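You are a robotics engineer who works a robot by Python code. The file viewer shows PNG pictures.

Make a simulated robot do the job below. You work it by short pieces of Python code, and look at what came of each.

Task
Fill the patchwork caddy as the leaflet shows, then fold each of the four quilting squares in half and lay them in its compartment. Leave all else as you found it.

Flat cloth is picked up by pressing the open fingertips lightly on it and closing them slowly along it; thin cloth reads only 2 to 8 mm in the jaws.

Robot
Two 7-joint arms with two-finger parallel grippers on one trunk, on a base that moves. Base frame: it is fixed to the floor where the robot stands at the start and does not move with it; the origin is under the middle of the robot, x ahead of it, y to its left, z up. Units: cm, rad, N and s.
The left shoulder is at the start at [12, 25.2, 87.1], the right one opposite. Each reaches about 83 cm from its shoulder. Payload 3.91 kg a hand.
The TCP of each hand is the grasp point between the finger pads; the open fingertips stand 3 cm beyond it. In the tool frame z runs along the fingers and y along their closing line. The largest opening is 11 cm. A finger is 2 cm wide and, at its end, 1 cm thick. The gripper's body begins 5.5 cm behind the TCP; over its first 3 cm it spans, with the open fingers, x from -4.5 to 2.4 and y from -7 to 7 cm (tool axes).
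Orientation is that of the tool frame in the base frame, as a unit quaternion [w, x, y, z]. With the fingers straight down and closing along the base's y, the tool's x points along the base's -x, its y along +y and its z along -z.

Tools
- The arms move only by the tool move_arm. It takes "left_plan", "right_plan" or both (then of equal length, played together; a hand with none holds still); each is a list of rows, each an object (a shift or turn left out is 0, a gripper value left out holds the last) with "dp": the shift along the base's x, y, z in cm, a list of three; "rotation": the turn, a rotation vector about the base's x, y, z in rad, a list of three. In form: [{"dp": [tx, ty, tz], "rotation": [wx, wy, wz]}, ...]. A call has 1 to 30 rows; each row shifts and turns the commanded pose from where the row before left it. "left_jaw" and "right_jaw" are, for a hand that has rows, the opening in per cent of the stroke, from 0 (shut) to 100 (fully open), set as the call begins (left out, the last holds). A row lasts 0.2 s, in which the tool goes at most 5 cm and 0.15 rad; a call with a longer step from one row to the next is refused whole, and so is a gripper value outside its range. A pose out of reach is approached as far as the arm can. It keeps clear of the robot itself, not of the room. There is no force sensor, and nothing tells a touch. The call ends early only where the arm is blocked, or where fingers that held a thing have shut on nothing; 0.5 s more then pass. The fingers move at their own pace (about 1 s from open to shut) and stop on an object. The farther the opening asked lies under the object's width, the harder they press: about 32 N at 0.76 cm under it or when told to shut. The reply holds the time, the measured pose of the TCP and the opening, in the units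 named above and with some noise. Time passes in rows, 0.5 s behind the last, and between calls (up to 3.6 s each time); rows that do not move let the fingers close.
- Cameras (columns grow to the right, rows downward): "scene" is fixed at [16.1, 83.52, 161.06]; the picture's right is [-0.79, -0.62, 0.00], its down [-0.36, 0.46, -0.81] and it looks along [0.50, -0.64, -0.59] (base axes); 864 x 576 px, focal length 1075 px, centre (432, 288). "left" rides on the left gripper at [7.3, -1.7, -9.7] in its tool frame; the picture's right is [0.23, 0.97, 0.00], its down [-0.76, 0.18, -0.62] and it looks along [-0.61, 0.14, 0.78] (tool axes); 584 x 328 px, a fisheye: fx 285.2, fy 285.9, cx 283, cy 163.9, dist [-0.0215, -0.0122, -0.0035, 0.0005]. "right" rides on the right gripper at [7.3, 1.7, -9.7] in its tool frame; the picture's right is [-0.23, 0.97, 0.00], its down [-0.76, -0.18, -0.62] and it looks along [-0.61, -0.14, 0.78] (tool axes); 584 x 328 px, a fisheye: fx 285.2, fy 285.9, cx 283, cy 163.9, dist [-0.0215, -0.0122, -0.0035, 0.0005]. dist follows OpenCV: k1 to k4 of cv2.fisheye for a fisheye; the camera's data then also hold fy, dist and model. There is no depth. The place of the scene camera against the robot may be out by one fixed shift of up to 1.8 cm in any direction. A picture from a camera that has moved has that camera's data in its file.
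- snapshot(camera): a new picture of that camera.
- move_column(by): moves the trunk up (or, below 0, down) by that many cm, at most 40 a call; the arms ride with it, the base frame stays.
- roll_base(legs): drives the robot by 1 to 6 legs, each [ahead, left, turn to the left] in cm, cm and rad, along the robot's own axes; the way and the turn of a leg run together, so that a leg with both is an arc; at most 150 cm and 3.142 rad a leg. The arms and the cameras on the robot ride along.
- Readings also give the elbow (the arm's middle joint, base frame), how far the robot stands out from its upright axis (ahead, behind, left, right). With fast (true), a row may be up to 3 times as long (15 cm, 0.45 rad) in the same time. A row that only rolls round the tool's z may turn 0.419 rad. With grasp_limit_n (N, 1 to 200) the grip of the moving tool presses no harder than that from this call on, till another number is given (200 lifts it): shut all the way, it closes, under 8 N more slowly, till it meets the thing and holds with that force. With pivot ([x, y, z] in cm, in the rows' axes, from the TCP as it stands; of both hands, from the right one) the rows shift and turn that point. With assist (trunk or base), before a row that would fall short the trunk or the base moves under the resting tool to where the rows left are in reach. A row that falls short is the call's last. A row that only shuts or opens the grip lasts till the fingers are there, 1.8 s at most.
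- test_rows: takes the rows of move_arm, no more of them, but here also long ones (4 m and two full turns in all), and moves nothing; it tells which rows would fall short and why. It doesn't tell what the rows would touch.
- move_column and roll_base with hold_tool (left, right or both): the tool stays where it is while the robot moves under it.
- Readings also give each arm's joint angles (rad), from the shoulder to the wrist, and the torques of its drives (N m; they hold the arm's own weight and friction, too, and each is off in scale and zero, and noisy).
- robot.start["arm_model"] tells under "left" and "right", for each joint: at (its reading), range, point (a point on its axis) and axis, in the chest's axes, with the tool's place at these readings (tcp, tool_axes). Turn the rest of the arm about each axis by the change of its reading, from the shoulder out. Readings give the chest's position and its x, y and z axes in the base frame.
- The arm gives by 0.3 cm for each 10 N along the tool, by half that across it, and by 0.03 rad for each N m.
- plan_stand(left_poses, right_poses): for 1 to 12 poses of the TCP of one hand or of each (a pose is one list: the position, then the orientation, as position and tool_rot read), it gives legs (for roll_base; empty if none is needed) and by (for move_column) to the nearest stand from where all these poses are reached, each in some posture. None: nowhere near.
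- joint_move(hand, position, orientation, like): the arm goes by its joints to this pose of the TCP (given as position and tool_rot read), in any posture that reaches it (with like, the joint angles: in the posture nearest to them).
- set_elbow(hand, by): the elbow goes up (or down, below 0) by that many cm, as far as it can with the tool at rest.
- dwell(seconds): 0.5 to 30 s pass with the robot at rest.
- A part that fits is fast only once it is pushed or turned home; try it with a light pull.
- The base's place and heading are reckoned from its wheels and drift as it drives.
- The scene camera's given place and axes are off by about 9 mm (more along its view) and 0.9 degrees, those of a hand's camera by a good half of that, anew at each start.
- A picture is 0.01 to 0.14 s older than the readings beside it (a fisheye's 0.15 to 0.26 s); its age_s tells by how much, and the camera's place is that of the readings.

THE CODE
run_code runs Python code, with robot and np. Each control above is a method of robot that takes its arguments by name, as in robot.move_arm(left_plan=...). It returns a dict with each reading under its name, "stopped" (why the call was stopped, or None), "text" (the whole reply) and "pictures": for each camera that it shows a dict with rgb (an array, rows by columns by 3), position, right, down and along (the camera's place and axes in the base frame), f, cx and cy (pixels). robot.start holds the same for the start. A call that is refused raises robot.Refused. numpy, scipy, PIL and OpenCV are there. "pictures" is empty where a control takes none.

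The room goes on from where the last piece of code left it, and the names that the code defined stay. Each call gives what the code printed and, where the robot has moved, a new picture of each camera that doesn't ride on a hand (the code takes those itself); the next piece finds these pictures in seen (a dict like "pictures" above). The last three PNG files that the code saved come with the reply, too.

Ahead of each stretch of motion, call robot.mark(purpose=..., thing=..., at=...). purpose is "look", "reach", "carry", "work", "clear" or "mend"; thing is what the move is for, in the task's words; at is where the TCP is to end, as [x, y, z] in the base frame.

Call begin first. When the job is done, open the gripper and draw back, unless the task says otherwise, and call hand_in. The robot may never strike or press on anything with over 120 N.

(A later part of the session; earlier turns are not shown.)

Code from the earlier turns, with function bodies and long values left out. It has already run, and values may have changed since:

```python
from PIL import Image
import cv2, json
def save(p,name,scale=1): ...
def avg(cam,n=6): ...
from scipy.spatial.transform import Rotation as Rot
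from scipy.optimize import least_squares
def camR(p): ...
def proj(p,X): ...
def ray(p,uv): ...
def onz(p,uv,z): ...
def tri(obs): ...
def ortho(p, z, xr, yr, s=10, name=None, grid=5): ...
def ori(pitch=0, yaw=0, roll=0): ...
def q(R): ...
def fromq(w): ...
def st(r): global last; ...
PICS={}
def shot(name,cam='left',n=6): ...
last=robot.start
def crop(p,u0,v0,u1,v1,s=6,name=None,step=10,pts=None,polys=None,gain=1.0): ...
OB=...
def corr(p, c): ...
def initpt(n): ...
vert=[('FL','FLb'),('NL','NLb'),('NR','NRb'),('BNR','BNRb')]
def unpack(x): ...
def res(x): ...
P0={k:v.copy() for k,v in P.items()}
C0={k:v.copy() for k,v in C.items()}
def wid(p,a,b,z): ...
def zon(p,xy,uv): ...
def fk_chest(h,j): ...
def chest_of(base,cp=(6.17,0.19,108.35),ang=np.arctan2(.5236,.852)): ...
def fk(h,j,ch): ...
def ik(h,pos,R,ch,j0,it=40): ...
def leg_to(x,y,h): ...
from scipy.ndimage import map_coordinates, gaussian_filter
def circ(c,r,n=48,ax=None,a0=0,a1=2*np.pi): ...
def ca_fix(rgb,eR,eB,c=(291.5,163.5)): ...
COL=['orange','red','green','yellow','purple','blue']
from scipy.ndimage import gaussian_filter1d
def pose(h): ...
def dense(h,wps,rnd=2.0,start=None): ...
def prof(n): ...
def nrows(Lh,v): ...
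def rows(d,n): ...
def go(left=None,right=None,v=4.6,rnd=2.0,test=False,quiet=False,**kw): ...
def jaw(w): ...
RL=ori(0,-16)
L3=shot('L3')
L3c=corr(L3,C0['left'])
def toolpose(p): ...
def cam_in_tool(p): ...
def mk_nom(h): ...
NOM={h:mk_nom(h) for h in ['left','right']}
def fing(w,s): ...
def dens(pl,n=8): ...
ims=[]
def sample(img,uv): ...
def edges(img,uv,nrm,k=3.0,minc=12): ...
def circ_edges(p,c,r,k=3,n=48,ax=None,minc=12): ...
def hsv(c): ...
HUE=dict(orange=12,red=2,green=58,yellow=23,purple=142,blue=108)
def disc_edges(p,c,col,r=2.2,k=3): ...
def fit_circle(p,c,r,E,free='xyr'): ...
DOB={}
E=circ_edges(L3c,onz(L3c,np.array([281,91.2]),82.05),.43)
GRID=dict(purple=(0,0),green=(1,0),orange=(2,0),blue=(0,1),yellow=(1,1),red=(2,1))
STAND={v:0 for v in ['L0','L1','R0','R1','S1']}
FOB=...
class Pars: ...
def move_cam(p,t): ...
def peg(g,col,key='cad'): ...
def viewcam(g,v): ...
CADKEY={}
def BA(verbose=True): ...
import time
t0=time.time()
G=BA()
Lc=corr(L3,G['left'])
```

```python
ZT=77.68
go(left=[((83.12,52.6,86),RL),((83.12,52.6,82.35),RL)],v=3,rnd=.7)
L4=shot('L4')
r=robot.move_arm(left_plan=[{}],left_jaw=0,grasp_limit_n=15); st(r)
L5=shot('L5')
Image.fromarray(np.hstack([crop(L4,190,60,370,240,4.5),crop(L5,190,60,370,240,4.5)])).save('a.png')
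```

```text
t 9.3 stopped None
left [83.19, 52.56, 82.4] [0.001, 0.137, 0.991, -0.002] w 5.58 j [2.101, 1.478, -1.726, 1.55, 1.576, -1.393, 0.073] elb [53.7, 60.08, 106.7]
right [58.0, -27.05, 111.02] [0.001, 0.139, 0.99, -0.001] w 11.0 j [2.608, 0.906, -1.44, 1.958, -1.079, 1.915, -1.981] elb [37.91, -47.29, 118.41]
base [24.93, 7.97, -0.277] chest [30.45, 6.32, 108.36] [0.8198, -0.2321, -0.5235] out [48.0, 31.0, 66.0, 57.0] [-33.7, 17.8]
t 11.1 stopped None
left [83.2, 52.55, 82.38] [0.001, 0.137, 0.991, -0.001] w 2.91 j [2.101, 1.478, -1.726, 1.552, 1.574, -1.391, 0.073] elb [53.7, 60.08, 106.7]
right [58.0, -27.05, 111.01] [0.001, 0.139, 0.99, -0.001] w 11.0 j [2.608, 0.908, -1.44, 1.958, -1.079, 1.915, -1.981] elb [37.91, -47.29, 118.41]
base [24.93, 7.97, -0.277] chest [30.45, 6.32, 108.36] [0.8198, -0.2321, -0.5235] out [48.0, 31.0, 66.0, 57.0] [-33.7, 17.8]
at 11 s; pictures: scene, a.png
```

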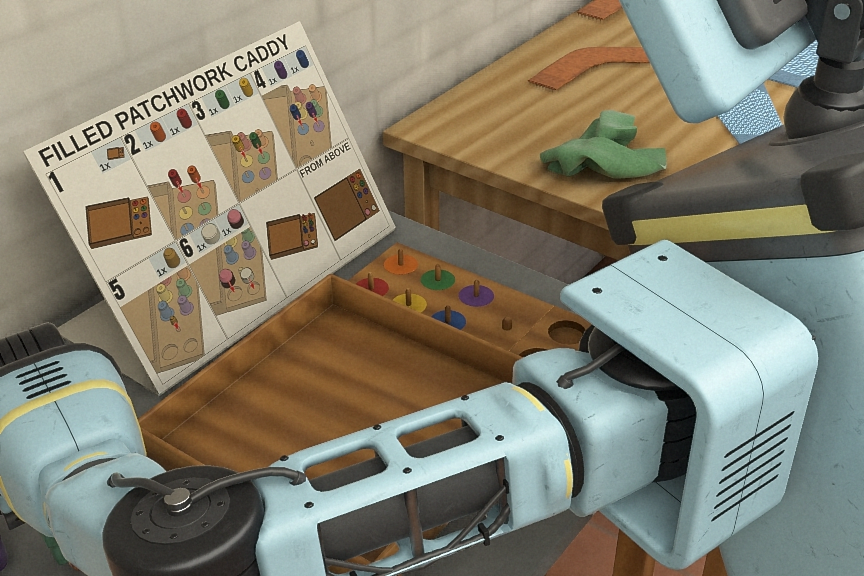

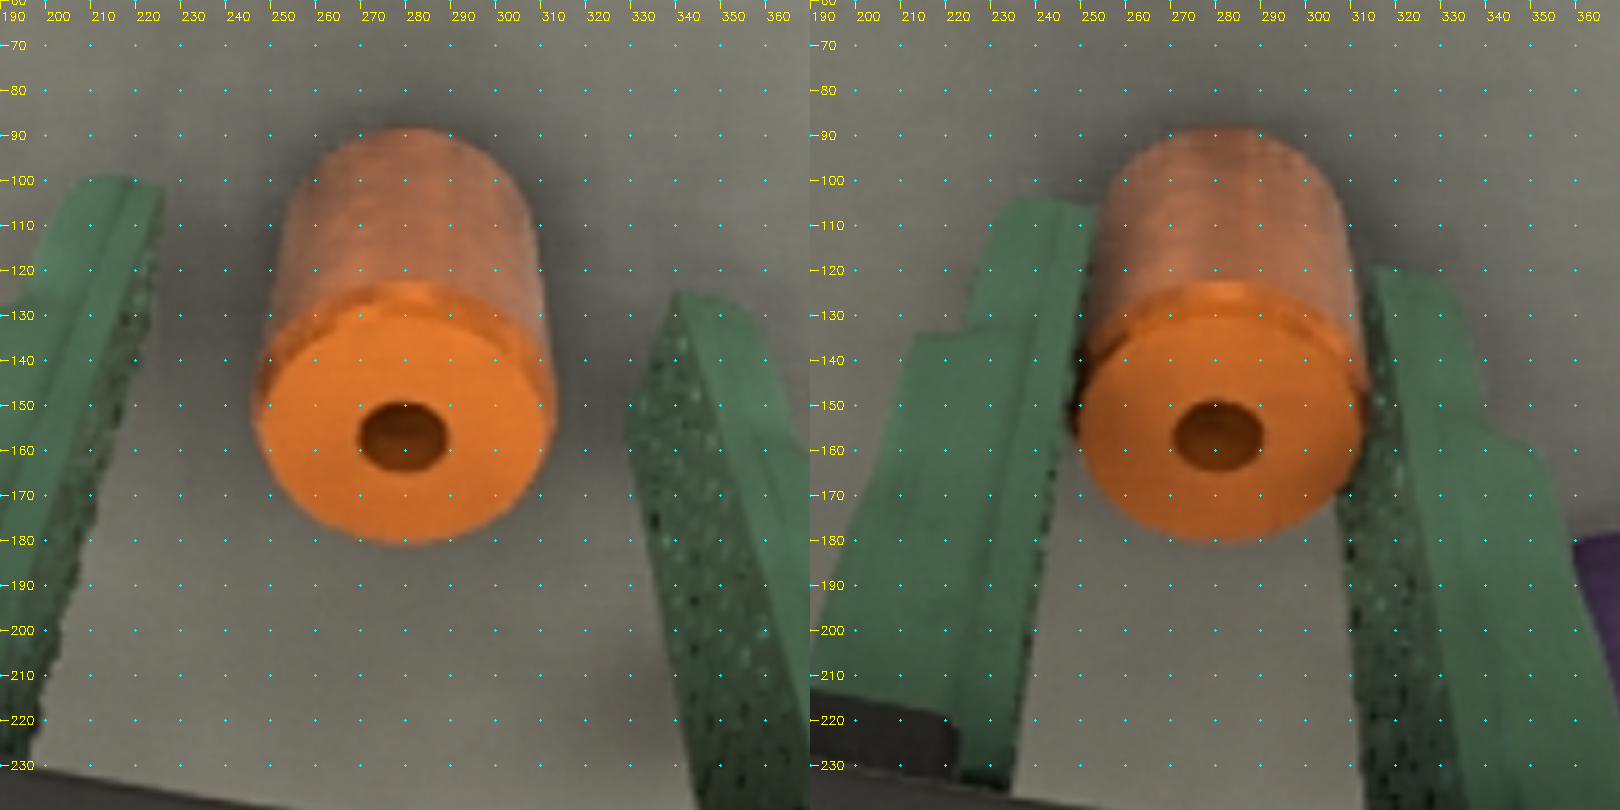

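```python
def spool_edges(p,top,ax,dims,k=3):
    # top: centre of top face; ax: 3x3 with third column = up; dims: rh, rt, rb, h
    rh,rt,rb,h=dims; out=[]
    tc=p['position']-top; tc=tc-ax[:,2]*(tc@ax[:,2]); tc/=np.linalg.norm(tc)
    for (dz,r,sel,wh) in [(0,rh,lambda c:c>-2,0),(0,rt,lambda c:c<-.45,1),(-h,rb,lambda c:c>.5,2)]:
        E=circ_edges(p,top+ax[:,2]*dz,r,k,n=72,ax=ax,minc=8); E['ok']&=sel(E['u']@tc); E['ul']=E['u']@ax; E['wh']=wh; out.append(E)
    return out
def spool_res(p,top,ax,dims,Es):
    r=[]
    for E in Es:
        ok=E['ok']; X=top+ax[:,2]*(-dims[3] if E['wh']==2 else 0)+dims[E['wh']]*E['ul'][ok]@ax.T
        r.append(((proj(p,X)-E['e'][ok])*E['n'][ok]).sum(1))
    return np.concatenate(r)
cams=[corr(PICS[n],G['left']) for n in ['L3','L4']]
top=np.array([83.12,52.6,81.78]);dims=np.array([.426,1.42,1.42,4.1])
for it in range(3):
    Ess=[spool_edges(c,top,np.eye(3),dims,3 if it<2 else 2) for c in cams]
    f=lambda x:np.concatenate([spool_res(c,x[:3]+i*np.r_[x[7:9],0],np.eye(3),x[3:7],Es) for i,(c,Es) in enumerate(zip(cams,Ess))]+[x[7:9]/.02,[(x[5]-x[4])/.05]])
    s=least_squares(f,np.r_[top,dims,0,0],loss='cauchy',f_scale=.4); top,dims=s.x[:3],s.x[3:7]; print(s.x.round(3).tolist(),np.median(np.abs(s.fun)))
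SPD=dims.copy()
def tcam(p,g=None):
    c=corr(NOM[p['cam']],(g or G)[p['cam']]); c['rgb']=p['rgb']; return c
UP=np.diag([1.,-1,-1])
def inhand(p,top0=(0,0,.6),up0=UP,name=None,dims=None):
    dims=SPD if dims is None else dims
    c=tcam(p); x=np.r_[top0,0,0]; AX=lambda x:Rot.from_rotvec([x[3],x[4],0]).as_matrix()@up0
    for k in [5,3,2]:
        Es=spool_edges(c,x[:3],AX(x),dims,k)
        s=least_squares(lambda x:np.r_[spool_res(c,x[:3],AX(x),dims,Es)/.4,x[3:5]/.03],x,loss='cauchy'); x=s.x
    top=x[:3];ax=AX(x);bot=top-ax[:,2]*dims[3]
    print('in hand: top',top,'bottom',bot,'tilt deg',np.degrees(x[3:5]),'res',np.median(np.abs(s.fun))*.4,[int(E['ok'].sum()) for E in Es])
    polys=[proj(c,circ(top,dims[0],ax=ax)),proj(c,circ(top,dims[1],ax=ax)),proj(c,circ(bot,dims[2],ax=ax))]
    return top,bot,polys
a=inhand(L4);b=inhand(L5)
t,R_=toolpose(L5);print(R_.inv().apply(top-t))
Image.fromarray(np.hstack([crop(L4,230,75,330,195,7,polys=a[2]),crop(L5,230,75,330,195,7,polys=b[2])])).save('a.png')
```

```text
[83.029, 52.607, 81.962, 0.423, 1.33, 1.459, 3.815, 0.003, -0.029] 0.12305219699102726
[83.027, 52.607, 81.968, 0.423, 1.331, 1.469, 3.784, 0.001, -0.029] 0.11830224156354657
[83.027, 52.607, 81.967, 0.423, 1.331, 1.464, 3.797, 0.002, -0.029] 0.11893350320969286
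in hand: top [ 0.17 -0.03  0.41] bottom [ 0.18 -0.02  4.21] tilt deg [-0.14  0.15] res 0.11670361166487615 [72, 26, 23]
in hand: top [0.17 0.01 0.43] bottom [ 0.2  -0.    4.22] tilt deg [0.25 0.31] res 0.1358619758474136 [72, 26, 24]
[0.18 0.01 0.41]
at 11 s; pictures: a.png
```

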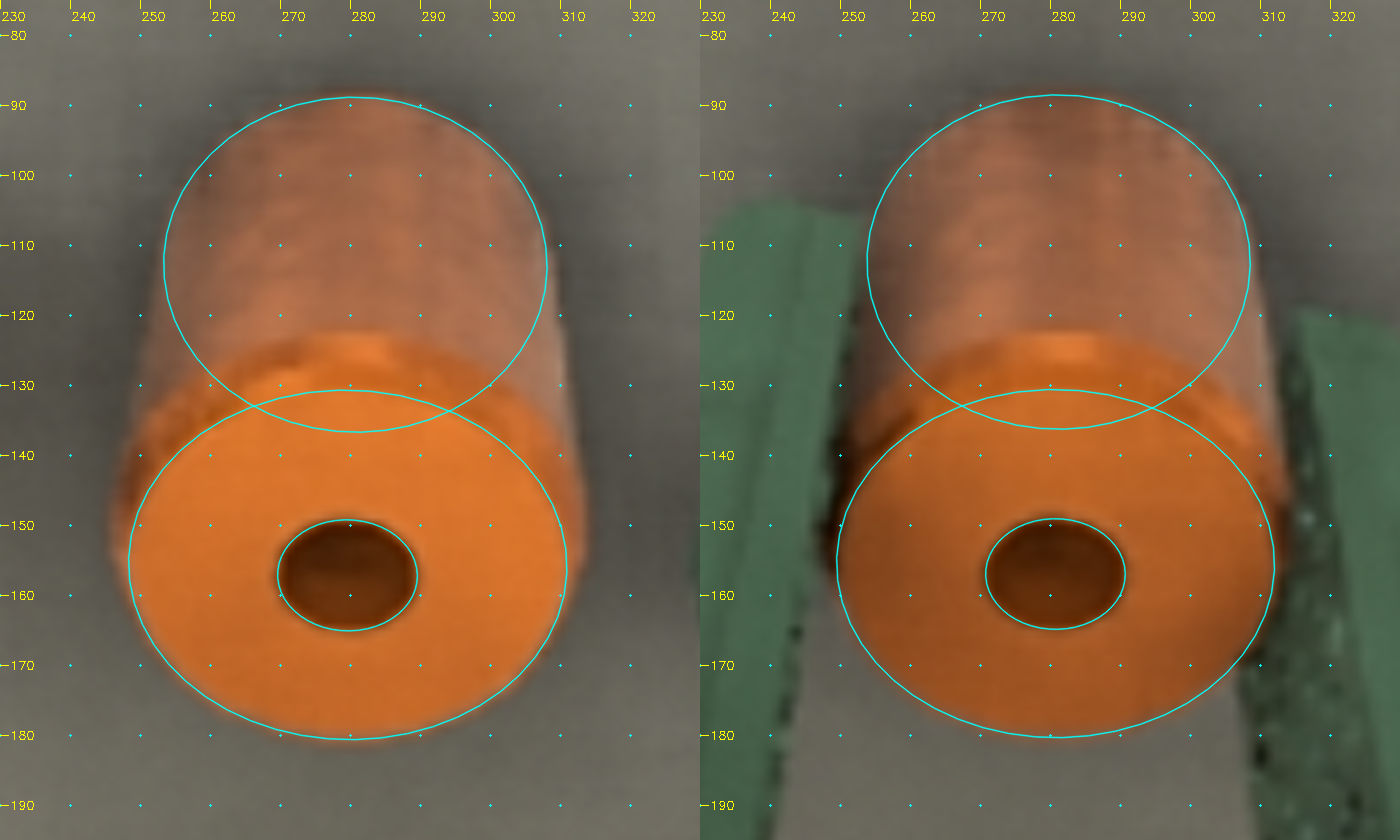

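```python
pg=peg(G,'orange'); print(pg)
tp=pg-RL.apply([.19,0,0]); tp[2]=87.9
robot.mark(purpose='carry',thing='orange spool',at=[tp[0],tp[1],84.0])
p0=pose('left')[0]
w=[((p0[0],p0[1],89),RL),((84,44,92),RL),((tp[0]-.7,tp[1]+5,92),RL),(tp,RL)]
if 'every row' in go(left=w,test=True):
    go(left=w)
    L6=shot('L6'); c=corr(L6,G['left'])
    a=inhand(L6,(.17,0,.43))
    polys=a[2]+[proj(c,circ(peg(G,k),G['rd'][0])) for k in COL]
    crop(L6,130,0,480,250,4.5,'a.png',polys=polys,step=20)
```

```text
[88.29 -1.16 79.29]
17 rows: every row is in reach
t 15.0 stopped None
left [88.42, -1.16, 87.88] [0.001, 0.139, 0.99, -0.003] w 2.91 j [2.178, 0.211, -1.7, 1.047, 1.681, -1.492, 0.826] elb [71.98, 24.99, 108.79]
right [58.01, -27.06, 111.0] [0.001, 0.139, 0.99, -0.001] w 11.0 j [2.628, 0.908, -1.466, 1.958, -1.072, 1.902, -1.988] elb [37.7, -47.3, 118.7]
base [24.93, 7.97, -0.277] chest [30.46, 6.32, 108.35] [0.8197, -0.2321, -0.5236] out [69.0, 31.0, 37.0, 57.0] [-33.7, 17.8]
in hand: top [0.17 0.01 0.44] bottom [ 0.2  -0.01  4.23] tilt deg [0.27 0.42] res 0.12956463305255297 [72, 26, 24]
at 15 s; pictures: scene, a.png
```

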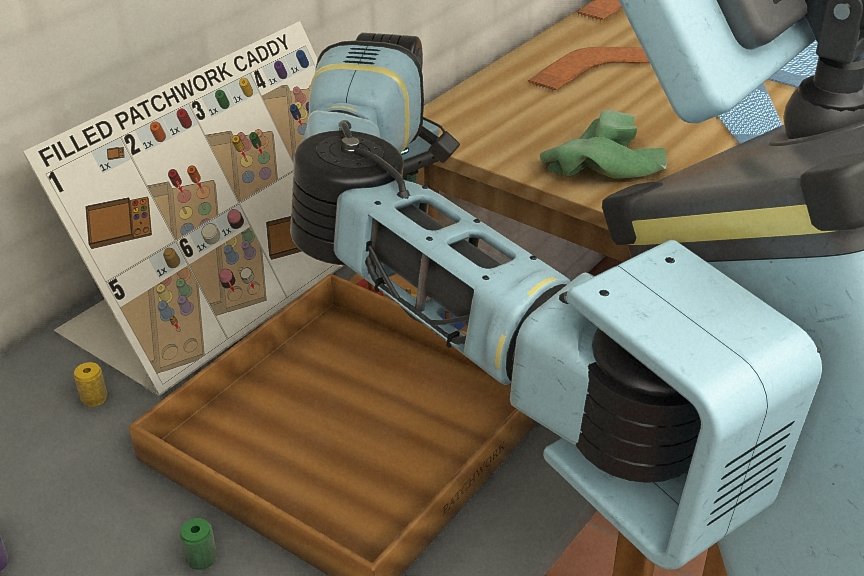

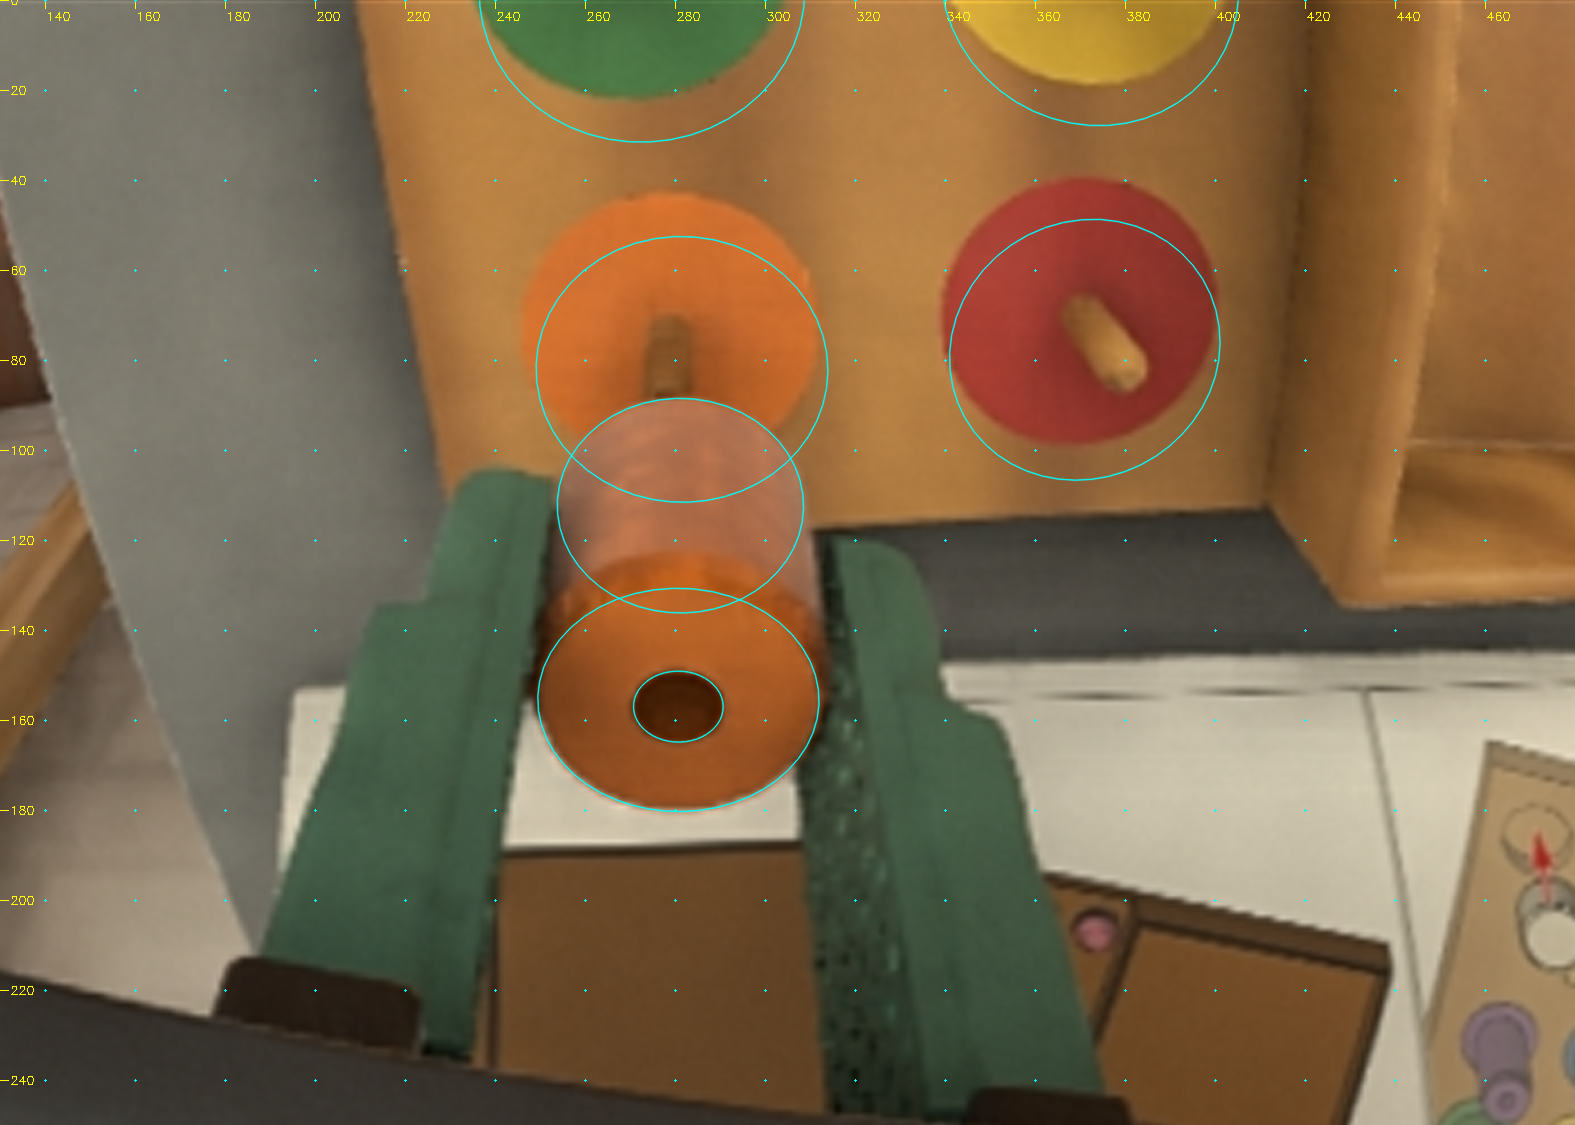

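```python
def board_pts(x,g=None):
    g=g or G; Rb=Rot.from_rotvec([x[4],x[5],0])*Rot.from_euler('z',x[3])
    return {c:x[:3]+Rb.apply([g['sp'][0]*(i-1),g['sp'][1]*(j-.5),0]) for c,(i,j) in GRID.items()},Rb.as_matrix()
def fit_board(p,x0,ks=(10,4,2),cols=COL,tiltsig=.005,store=None):
    c=corr(p,G['left']); x=np.array(x0,float); rd=G['rd'][0]
    for k in ks:
        pts,Rb=board_pts(x); Es={col:disc_edges(c,pts[col],col,rd,k) for col in cols}; Es={a:E for a,E in Es.items() if E['ok'].sum()>=4}
        def f(x):
            pts,Rb=board_pts(x)
            return np.concatenate([((proj(c,pts[a]+rd*E['u'][E['ok']]@Rot.from_rotvec([x[4],x[5],0]).as_matrix().T)-E['e'][E['ok']])*E['n'][E['ok']]).sum(1)/.4 for a,E in Es.items()]+[x[4:6]/tiltsig,[(x[2]-x0[2])/.4,(x[3]-x0[3])/.02]])
        s=least_squares(f,x,loss='cauchy' if k<5 else 'soft_l1'); x=s.x
    pts,Rb=board_pts(x)
    print('board',x[:3],np.degrees(x[3:]),'res',round(np.median(np.abs(s.fun))*.4,3),{a:int(E['ok'].sum()) for a,E in Es.items()})
    if store:
        for a,E in Es.items(): DOB[store,a]=E
    polys=[proj(c,circ(pts[k],rd,ax=Rb)) for k in cols]+[proj(c,circ(pts[k]+Rb[:,2]*2.1,.33,ax=Rb)) for k in cols]
    return x,pts,Rb,polys
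xb=np.r_[G['cad'][:2]+[-.5,0],G['zb'],G['cad'][2],0,0]
for ts in [.001,.005,.05]:
    xb1,pts,Rb,polys=fit_board(L6,xb,tiltsig=ts,store='L6'); print(pts['orange'],pts['orange']+Rb[:,2]*2.4)
t,R_=toolpose(L6); print('spool bottom',t+R_.apply(a[1]))
crop(L6,220,0,440,190,7,'a.png',polys=polys+a[2],step=20)
```

```text
board [81.73  1.53 79.3 ] [ 2.43 -0.    0.01] res 0.135 {'orange': 37, 'red': 48, 'green': 18, 'yellow': 16}
[87.64 -1.31 79.3 ] [87.64 -1.31 81.7 ]
board [81.73  1.53 79.32] [ 2.42 -0.05  0.17] res 0.143 {'orange': 37, 'red': 48, 'green': 18, 'yellow': 16}
[87.64 -1.31 79.31] [87.65 -1.31 81.71]
board [81.73  1.53 79.34] [ 2.41 -0.07  0.32] res 0.129 {'orange': 37, 'red': 48, 'green': 18, 'yellow': 16}
[87.64 -1.31 79.31] [87.65 -1.31 81.71]
spool bottom [88.23 -1.14 83.65]
at 15 s; pictures: a.png
```

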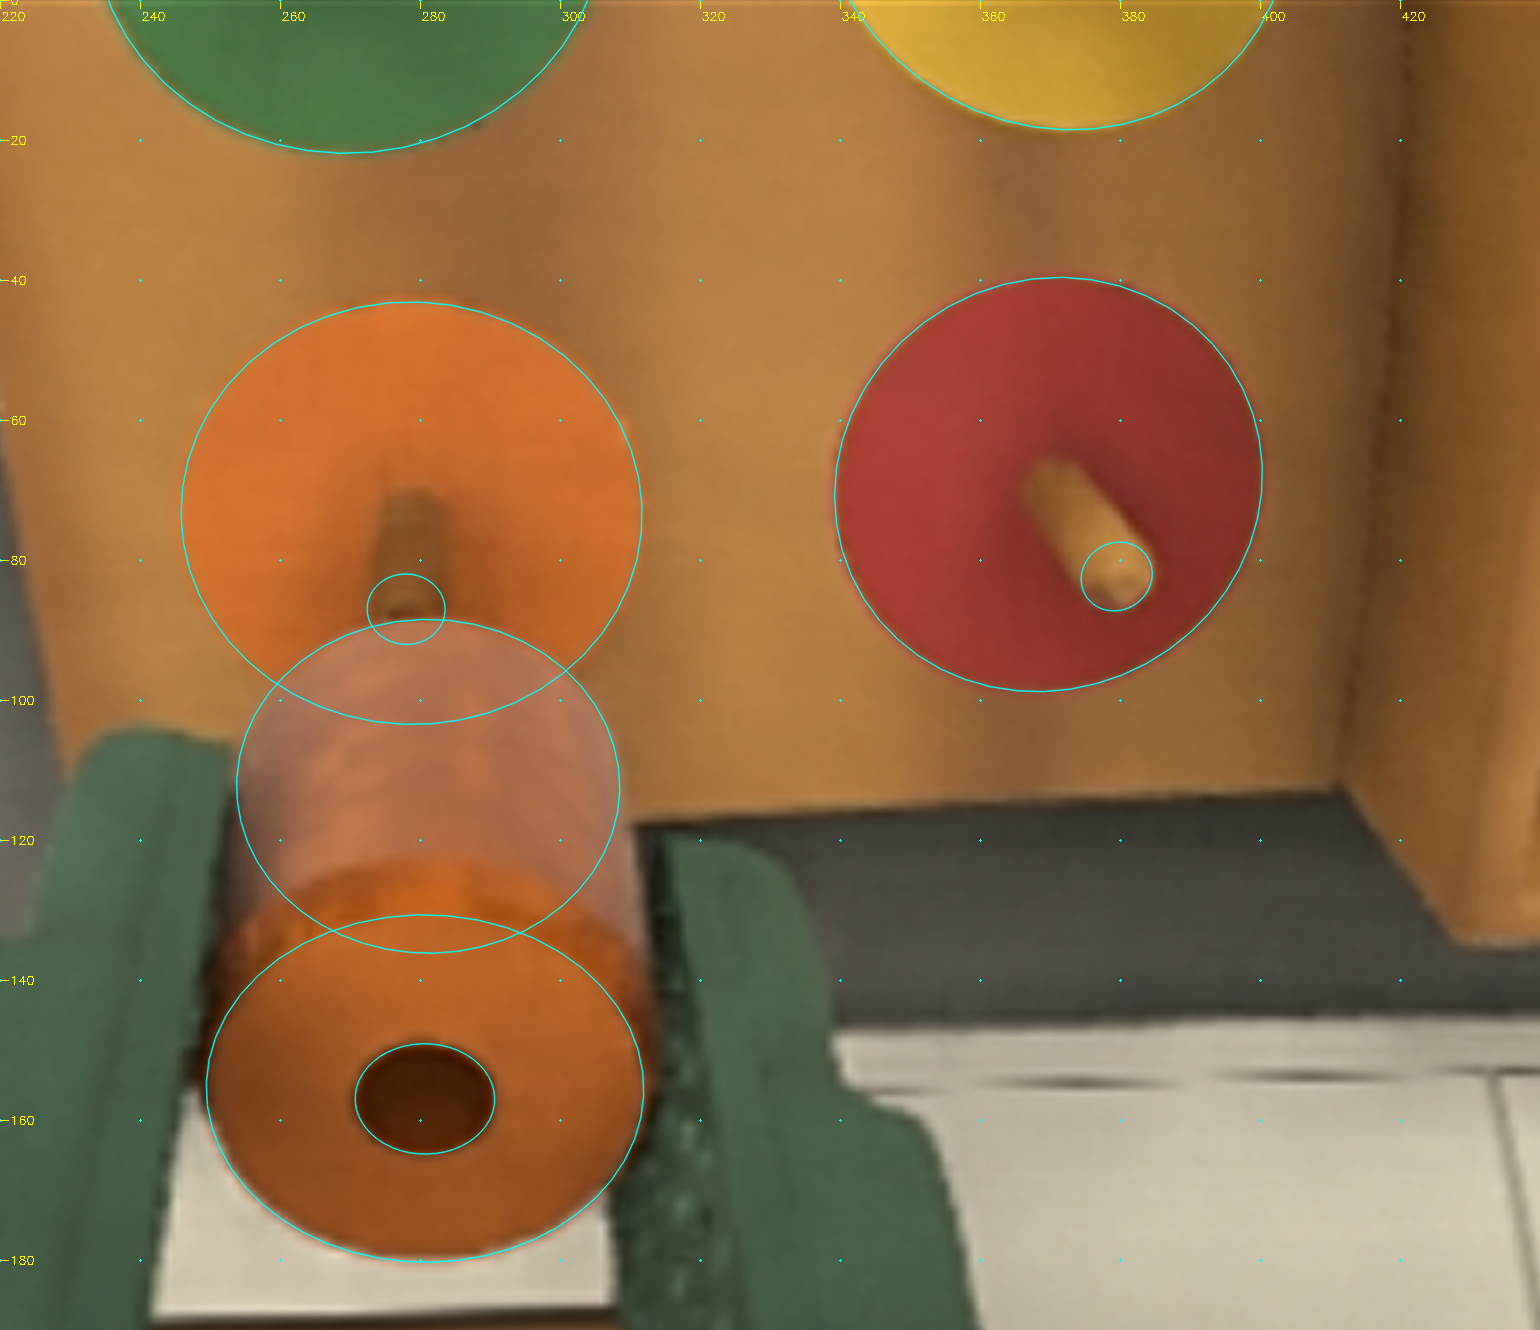

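```python
def tool_from_cam(p):
    n=NOM[p['cam']]; Rt=camR(p).T@camR(n); return p['position']-Rt@n['position'],Rot.from_matrix(Rt)
def align(nm,col,top0=(.17,0,.43),x0=None,ks=(6,3,2),up0=UP):
    global xb1
    p=shot(nm); a=inhand(p,top0,up0); x0=np.array(xb1 if x0 is None else x0); x0[4:]=0
    xb1,pts,Rb,polys=fit_board(p,x0,ks=ks,store=nm)
    t,R_=tool_from_cam(p); b=t+R_.apply(a[1]); tp_=t+R_.apply(a[0]); ax=(tp_-b)/SPD[3]; b=b-ax*.35
    tip=pts[col]+Rb[:,2]*2.4; d=tip-b
    print('bottom',b,'axis',ax,'peg tip',tip,'err',d)
    crop(p,150,0,440,200,5.5,'a.png',polys=polys+a[2],step=20)
    return d,ax,a
def rel(dps,h='left',rots=None,**kw):
    pl=[{'dp':[float(x) for x in d]} for d in dps]
    if rots is not None:
        for a,b in zip(pl,rots): a['rotation']=[float(x) for x in b]
    r=robot.move_arm(**{h+'_plan':pl},**kw); st(r); return r
t,R_=tool_from_cam(L6); b=t+R_.apply(a[1]); d=pts['orange']-b; print(d)
rel([[d[0]*.6,d[1]*.6,-.55],[d[0]*.4,d[1]*.4,-.55]])
d,ax,a=align('L7','orange')
```

```text
[-0.59 -0.19 -4.35]
t 15.9 stopped None
left [87.84, -1.37, 86.85] [0.001, 0.139, 0.99, -0.003] w 2.89 j [2.162, 0.215, -1.703, 1.073, 1.667, -1.477, 0.846] elb [71.97, 25.1, 108.3]
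right [58.01, -27.06, 111.01] [0.001, 0.139, 0.99, -0.001] w 11.0 j [2.628, 0.908, -1.466, 1.958, -1.072, 1.902, -1.988] elb [37.59, -47.31, 118.69]
base [24.93, 7.97, -0.277] chest [30.46, 6.32, 108.35] [0.8197, -0.2321, -0.5236] out [68.0, 31.0, 37.0, 57.0] [-33.7, 17.8]
in hand: top [0.17 0.01 0.43] bottom [0.2  0.   4.23] tilt deg [0.2  0.44] res 0.12962959790135029 [72, 26, 24]
board [81.68  1.5  79.3 ] [ 2.41 -0.05  0.18] res 0.156 {'orange': 33, 'red': 48, 'green': 22, 'yellow': 22}
bottom [87.64 -1.33 82.26] axis [0.01 0.01 1.  ] peg tip [87.59 -1.35 81.69] err [-0.05 -0.02 -0.57]
at 16 s; pictures: scene, a.png
```

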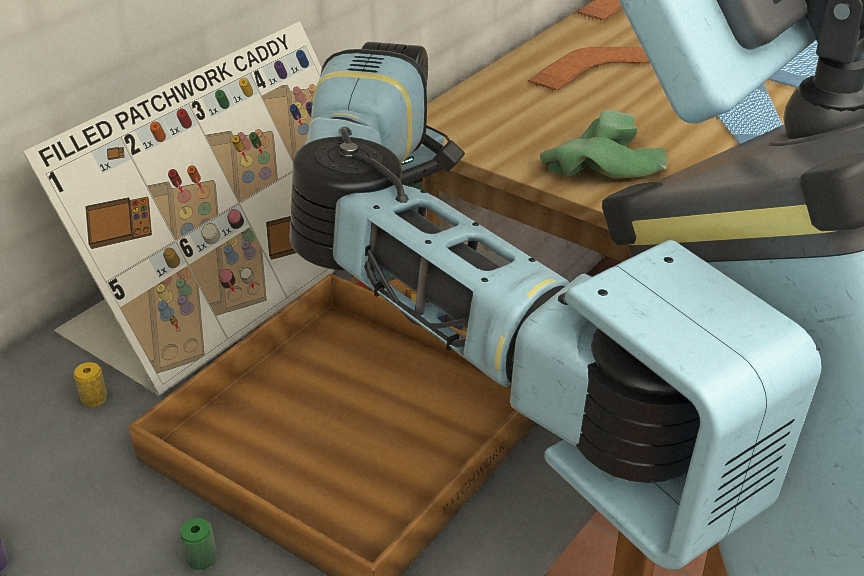

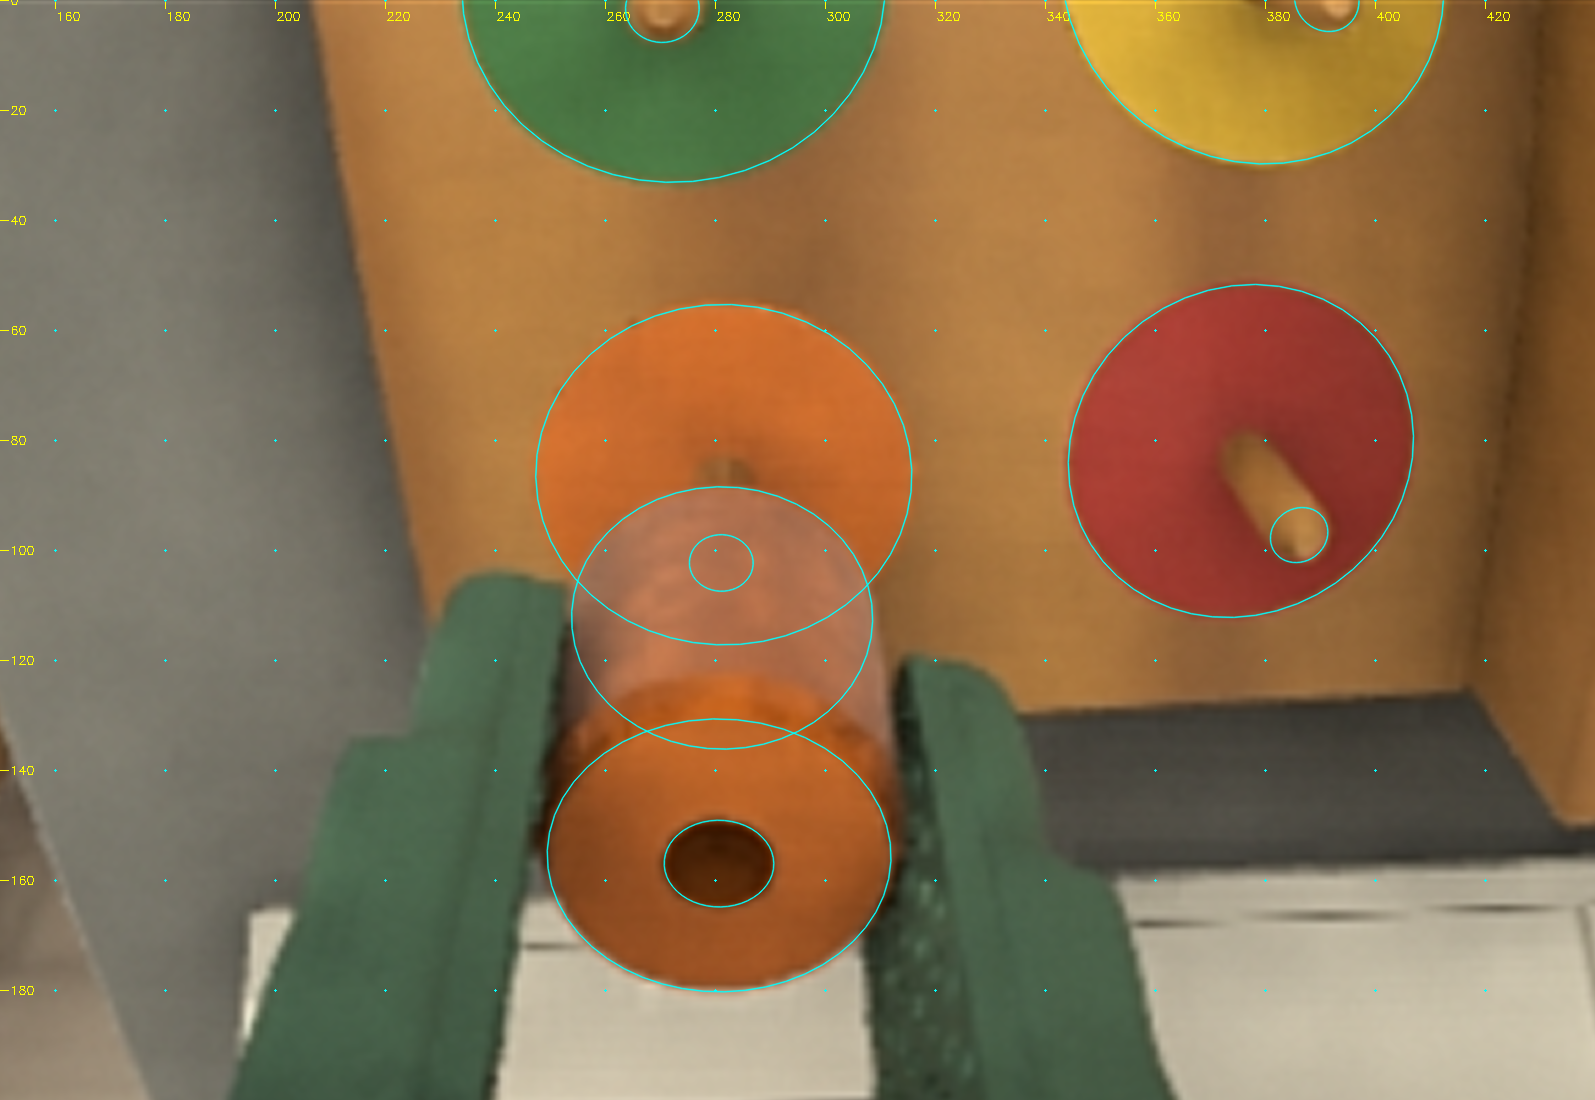

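```python
rel([[-.05,-.02,-.4],[0,0,-.4],[0,0,-.5],[0,0,-.6]])
print(last['left_joint torques'])
d,ax,a=align('L8','orange')
```

```text
t 17.2 stopped None
left [87.76, -1.42, 84.93] [0.0, 0.139, 0.99, -0.004] w 2.89 j [2.131, 0.213, -1.707, 1.07, 1.648, -1.45, 0.848] elb [71.99, 24.99, 107.2]
right [58.0, -27.06, 111.01] [0.001, 0.139, 0.99, -0.001] w 11.0 j [2.628, 0.908, -1.466, 1.958, -1.072, 1.902, -1.988] elb [37.59, -47.31, 118.69]
base [24.93, 7.97, -0.277] chest [30.46, 6.32, 108.35] [0.8198, -0.2321, -0.5236] out [68.0, 31.0, 37.0, 57.0] [-33.7, 17.8]
[21.16, 1.32, 8.32, -1.19, -0.16, -0.02, 0.0]
in hand: top [0.2  0.01 0.39] bottom [ 0.21 -0.01  4.19] tilt deg [0.29 0.15] res 0.15267583472417137 [72, 24, 24]
board [81.66  1.5  79.32] [ 2.33 -0.25  0.24] res 0.158 {'orange': 31, 'red': 48, 'green': 24, 'yellow': 24}
bottom [87.55 -1.38 80.4 ] axis [0.   0.01 1.  ] peg tip [87.58 -1.34 81.71] err [0.02 0.04 1.31]
at 17 s; pictures: scene, a.png
```

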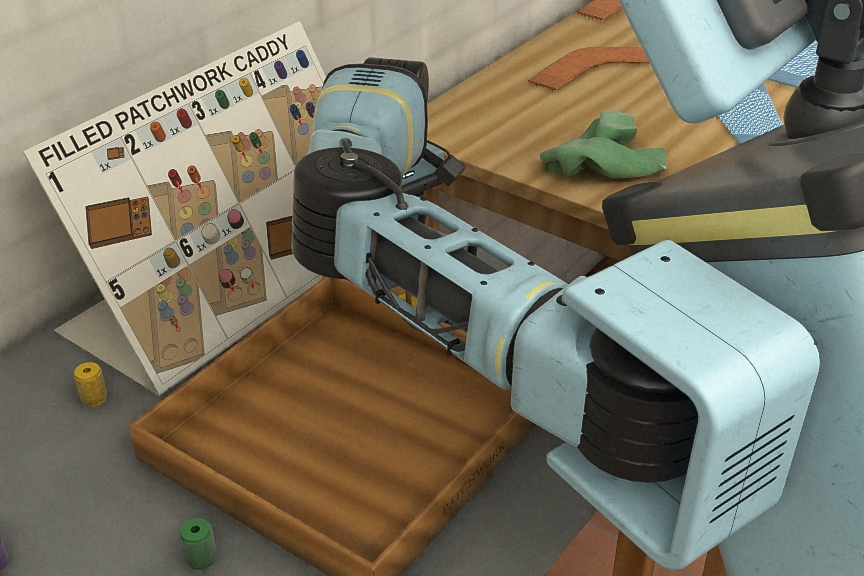

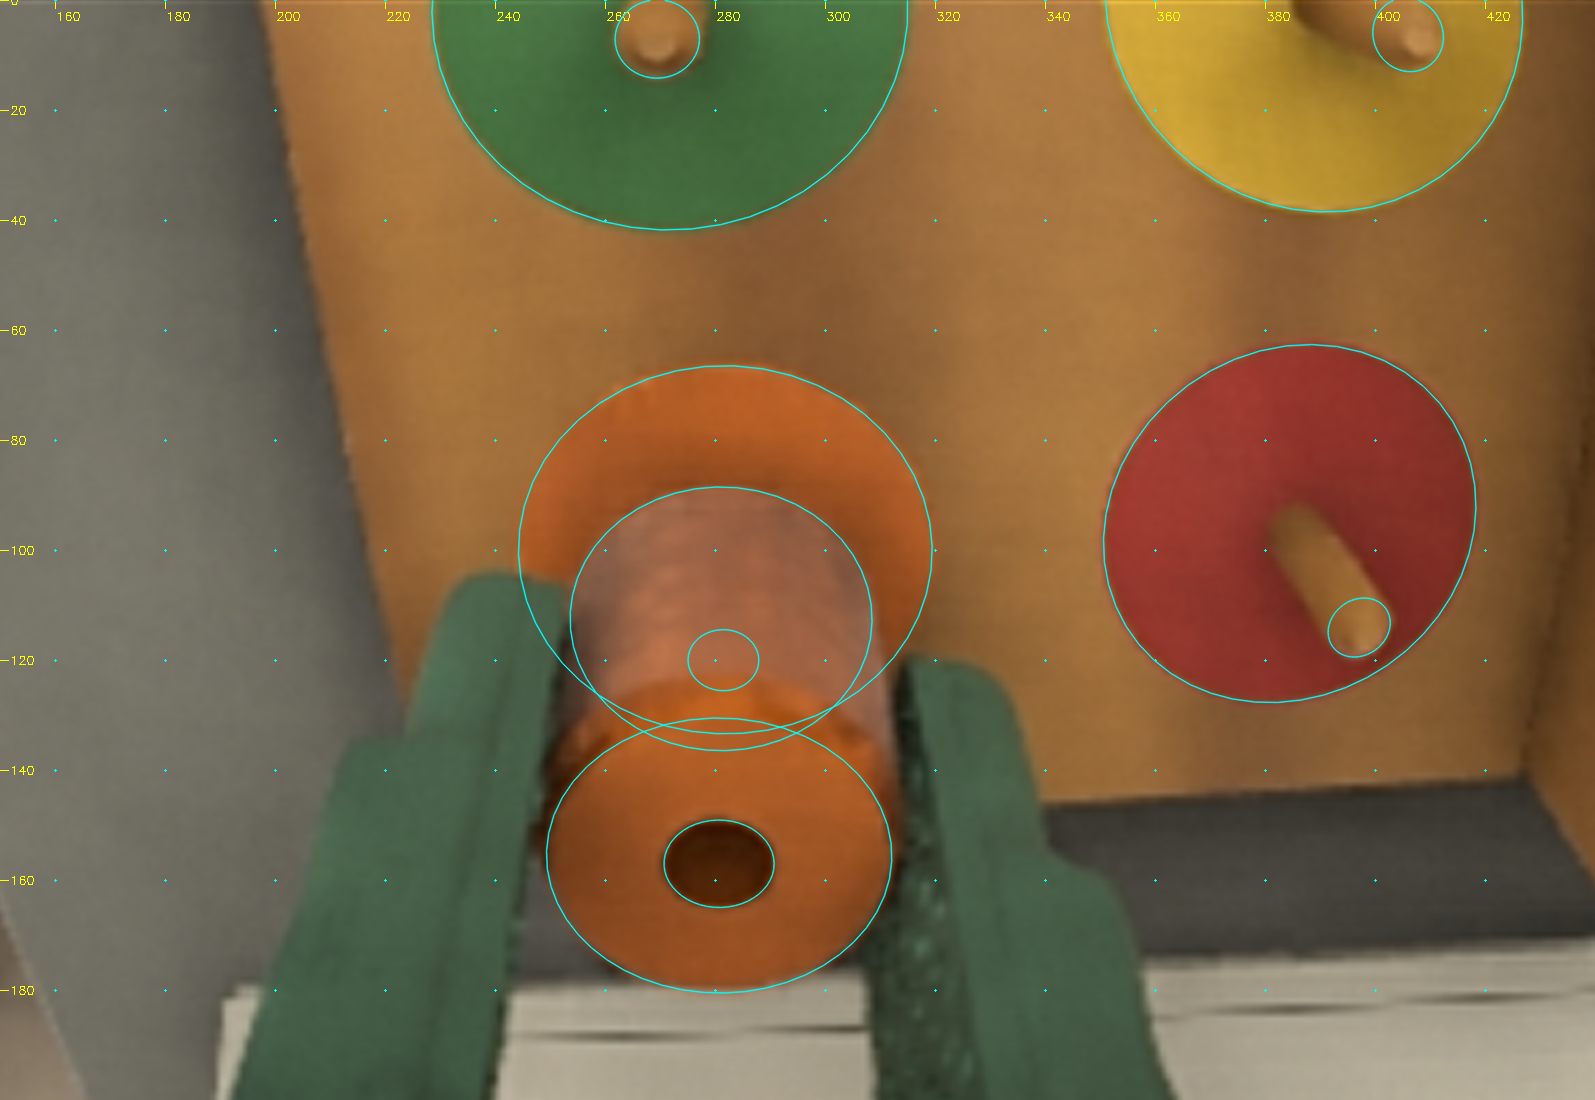

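```python
rel([[.02,.04,-.6],[0,0,-.45],[0,0,-.25]])
print(last['left_joint torques'])
d,ax,a=align('L9','orange')
```

```text
t 18.1 stopped None
left [87.79, -1.35, 84.01] [0.001, 0.139, 0.99, -0.002] w 2.91 j [2.114, 0.211, -1.71, 1.065, 1.634, -1.44, 0.846] elb [72.0, 25.02, 106.6]
right [57.94, -27.04, 111.04] [0.002, 0.139, 0.99, -0.001] w 11.0 j [2.628, 0.908, -1.466, 1.958, -1.072, 1.902, -1.988] elb [37.59, -47.31, 118.69]
base [24.93, 7.97, -0.277] chest [30.42, 6.33, 108.37] [0.8201, -0.2322, -0.5229] out [68.0, 31.0, 37.0, 57.0] [-33.7, 17.8]
[16.43, 0.33, 5.59, -2.23, -0.18, 0.12, -0.03]
in hand: top [0.2  0.01 0.39] bottom [ 0.21 -0.    4.18] tilt deg [0.14 0.14] res 0.1458400324940914 [72, 26, 24]
board [81.66  1.5  79.31] [ 2.38 -0.05  0.38] res 0.156 {'orange': 26, 'red': 46, 'green': 26, 'yellow': 25}
bottom [87.57 -1.31 79.44] axis [0.   0.01 1.  ] peg tip [87.58 -1.35 81.67] err [ 0.01 -0.03  2.24]
at 18 s; pictures: scene, a.png
```

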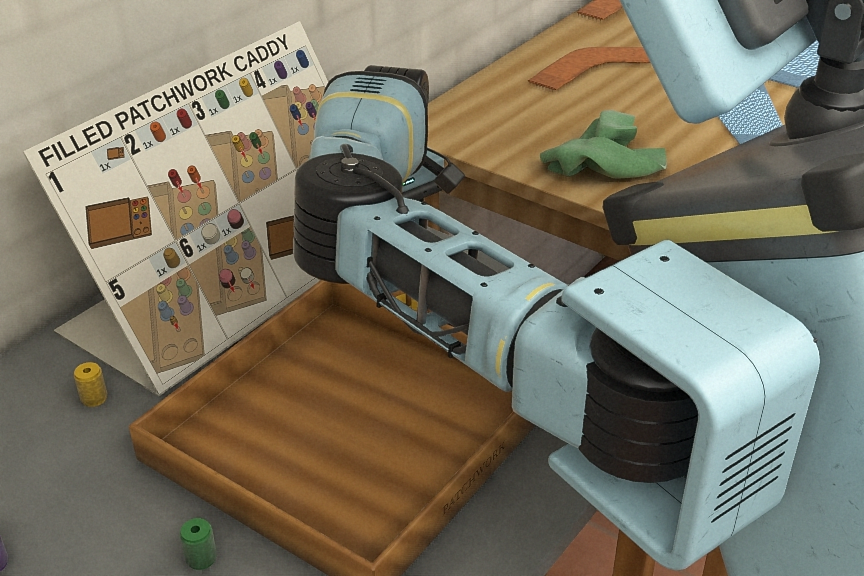

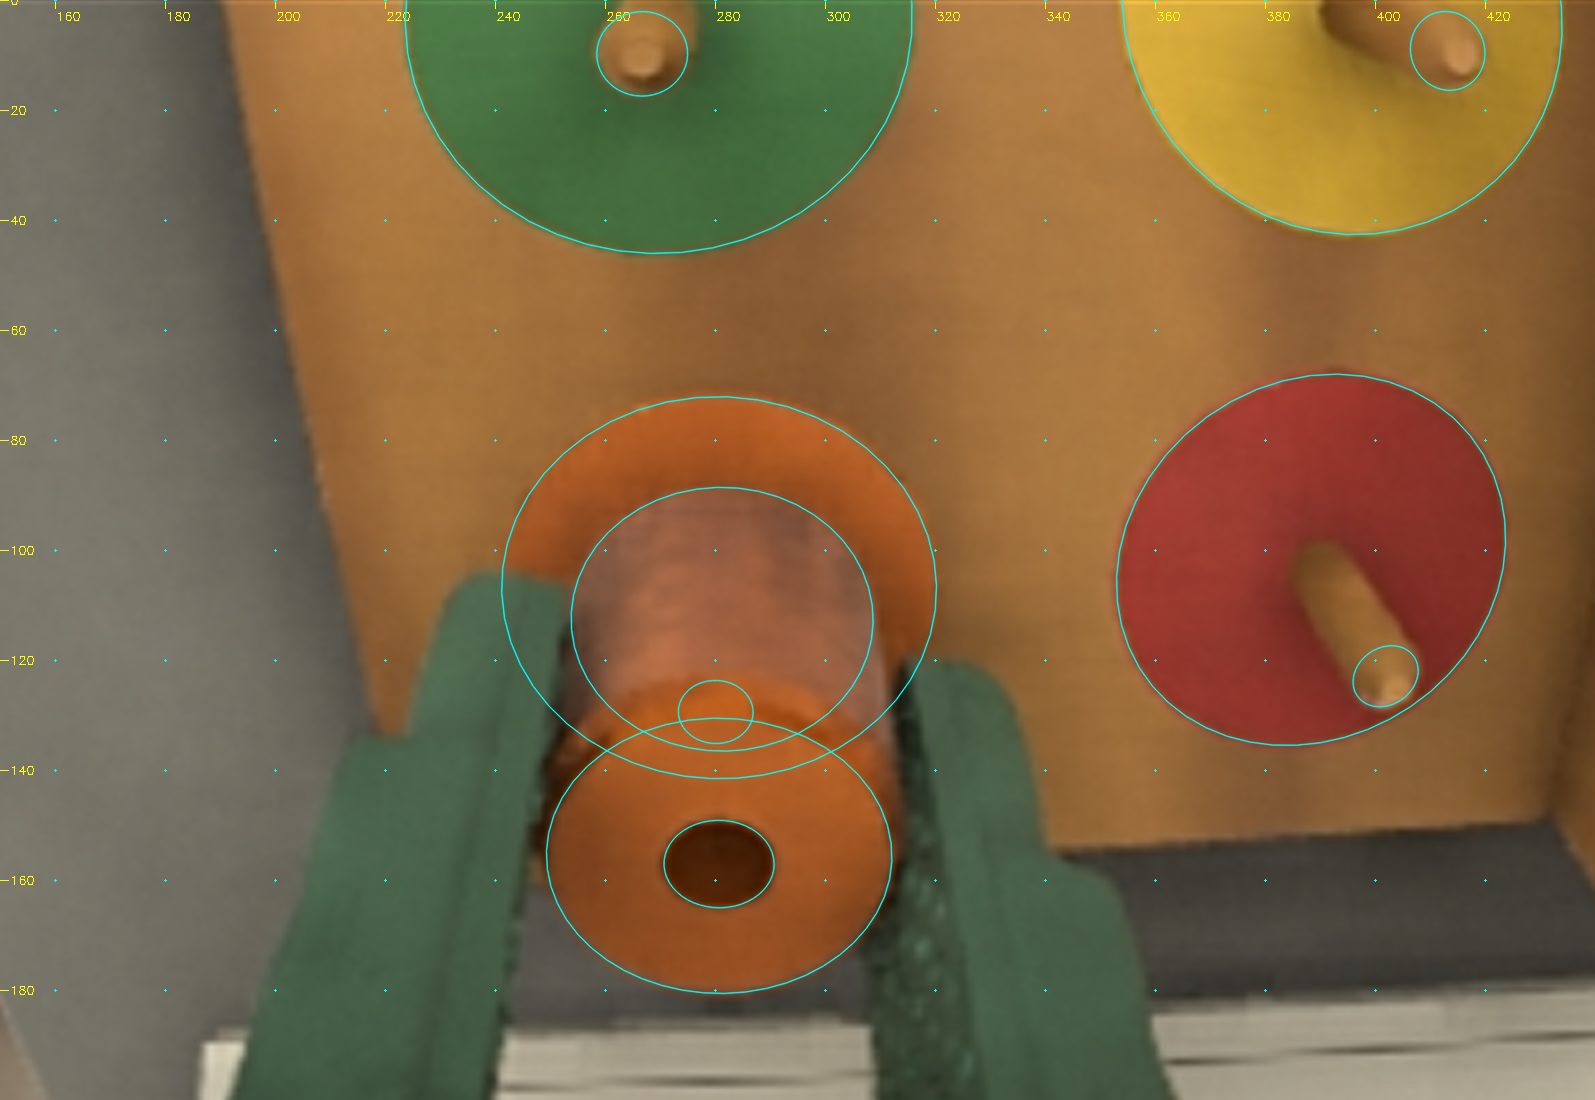

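```python
def release_and_go(thing,nxt,target,R=None,wopen=4.0,wnext=5.6,via=None,up=6.0,zfin=82.35):
    R=RL if R is None else R
    p0,R0_=pose('left')
    w=[(p0+[0,0,up],R0_)]+(via or [])+[(np.array(target),R)]
    if 'every row' not in go(left=w,test=True): return False
    robot.mark(purpose='clear',thing=thing,at=(p0+[0,0,up]).tolist())
    robot.move_arm(left_plan=[{}],left_jaw=jaw(wopen)); 
    return w
p0,_=pose('left')
via=[((85,4,91.5),RL),((56,58,91.5),RL)]
w=[(p0+[0,0,6],RL)]+via+[((52.6,62.9,88.5),RL)]
go(left=w,test=True)
ch=(np.array(last['chest position']),np.array(last['chest axes']).T)
j=last['left_joint angles']
for s in np.linspace(0,1,9):
    p=np.array(via[0][0])*(1-s)+s*np.array([52.6,62.9,88.5]); j,e,m,pp=ik('left',p,RL,ch,j,20); print(p,j,round(e,2),pp[3])
```

```text
20 rows: every row is in reach
[85.   4.  91.5] [ 2.24  0.42 -1.67  1.39  1.69 -1.54  0.96] 0.0 [ 72.09  32.03 110.94]
[80.95 11.36 91.12] [ 2.26  0.68 -1.68  1.73  1.67 -1.54  1.04] 0.0 [ 70.52  40.41 110.86]
[76.9  18.73 90.75] [ 2.26  0.93 -1.67  2.    1.65 -1.55  1.06] 0.0 [ 67.02  47.97 110.2 ]
[72.85 26.09 90.38] [ 2.25  1.19 -1.65  2.21  1.63 -1.58  1.01] 0.0 [ 61.42  54.76 109.03]
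[68.8  33.45 90.  ] [ 2.2   1.49 -1.59  2.36  1.62 -1.61  0.87] 0.0 [ 53.45  60.2  107.74]
[64.75 40.81 89.62] [ 2.11  1.8  -1.51  2.43  1.61 -1.6   0.63] 0.0 [ 43.54  63.21 107.6 ]
[60.7  48.17 89.25] [ 1.99  2.1  -1.45  2.42  1.62 -1.52  0.32] 0.0 [ 33.68  63.04 109.6 ]
[56.65 55.54 88.88] [ 1.91  2.33 -1.48  2.33  1.64 -1.43 -0.01] 0.0 [ 26.5   60.8  111.87]
[52.6 62.9 88.5] [ 1.88  2.47 -1.53  2.16  1.67 -1.38 -0.32] 0.0 [ 22.56  58.66 113.14]
at 18 s; pictures: scene
```

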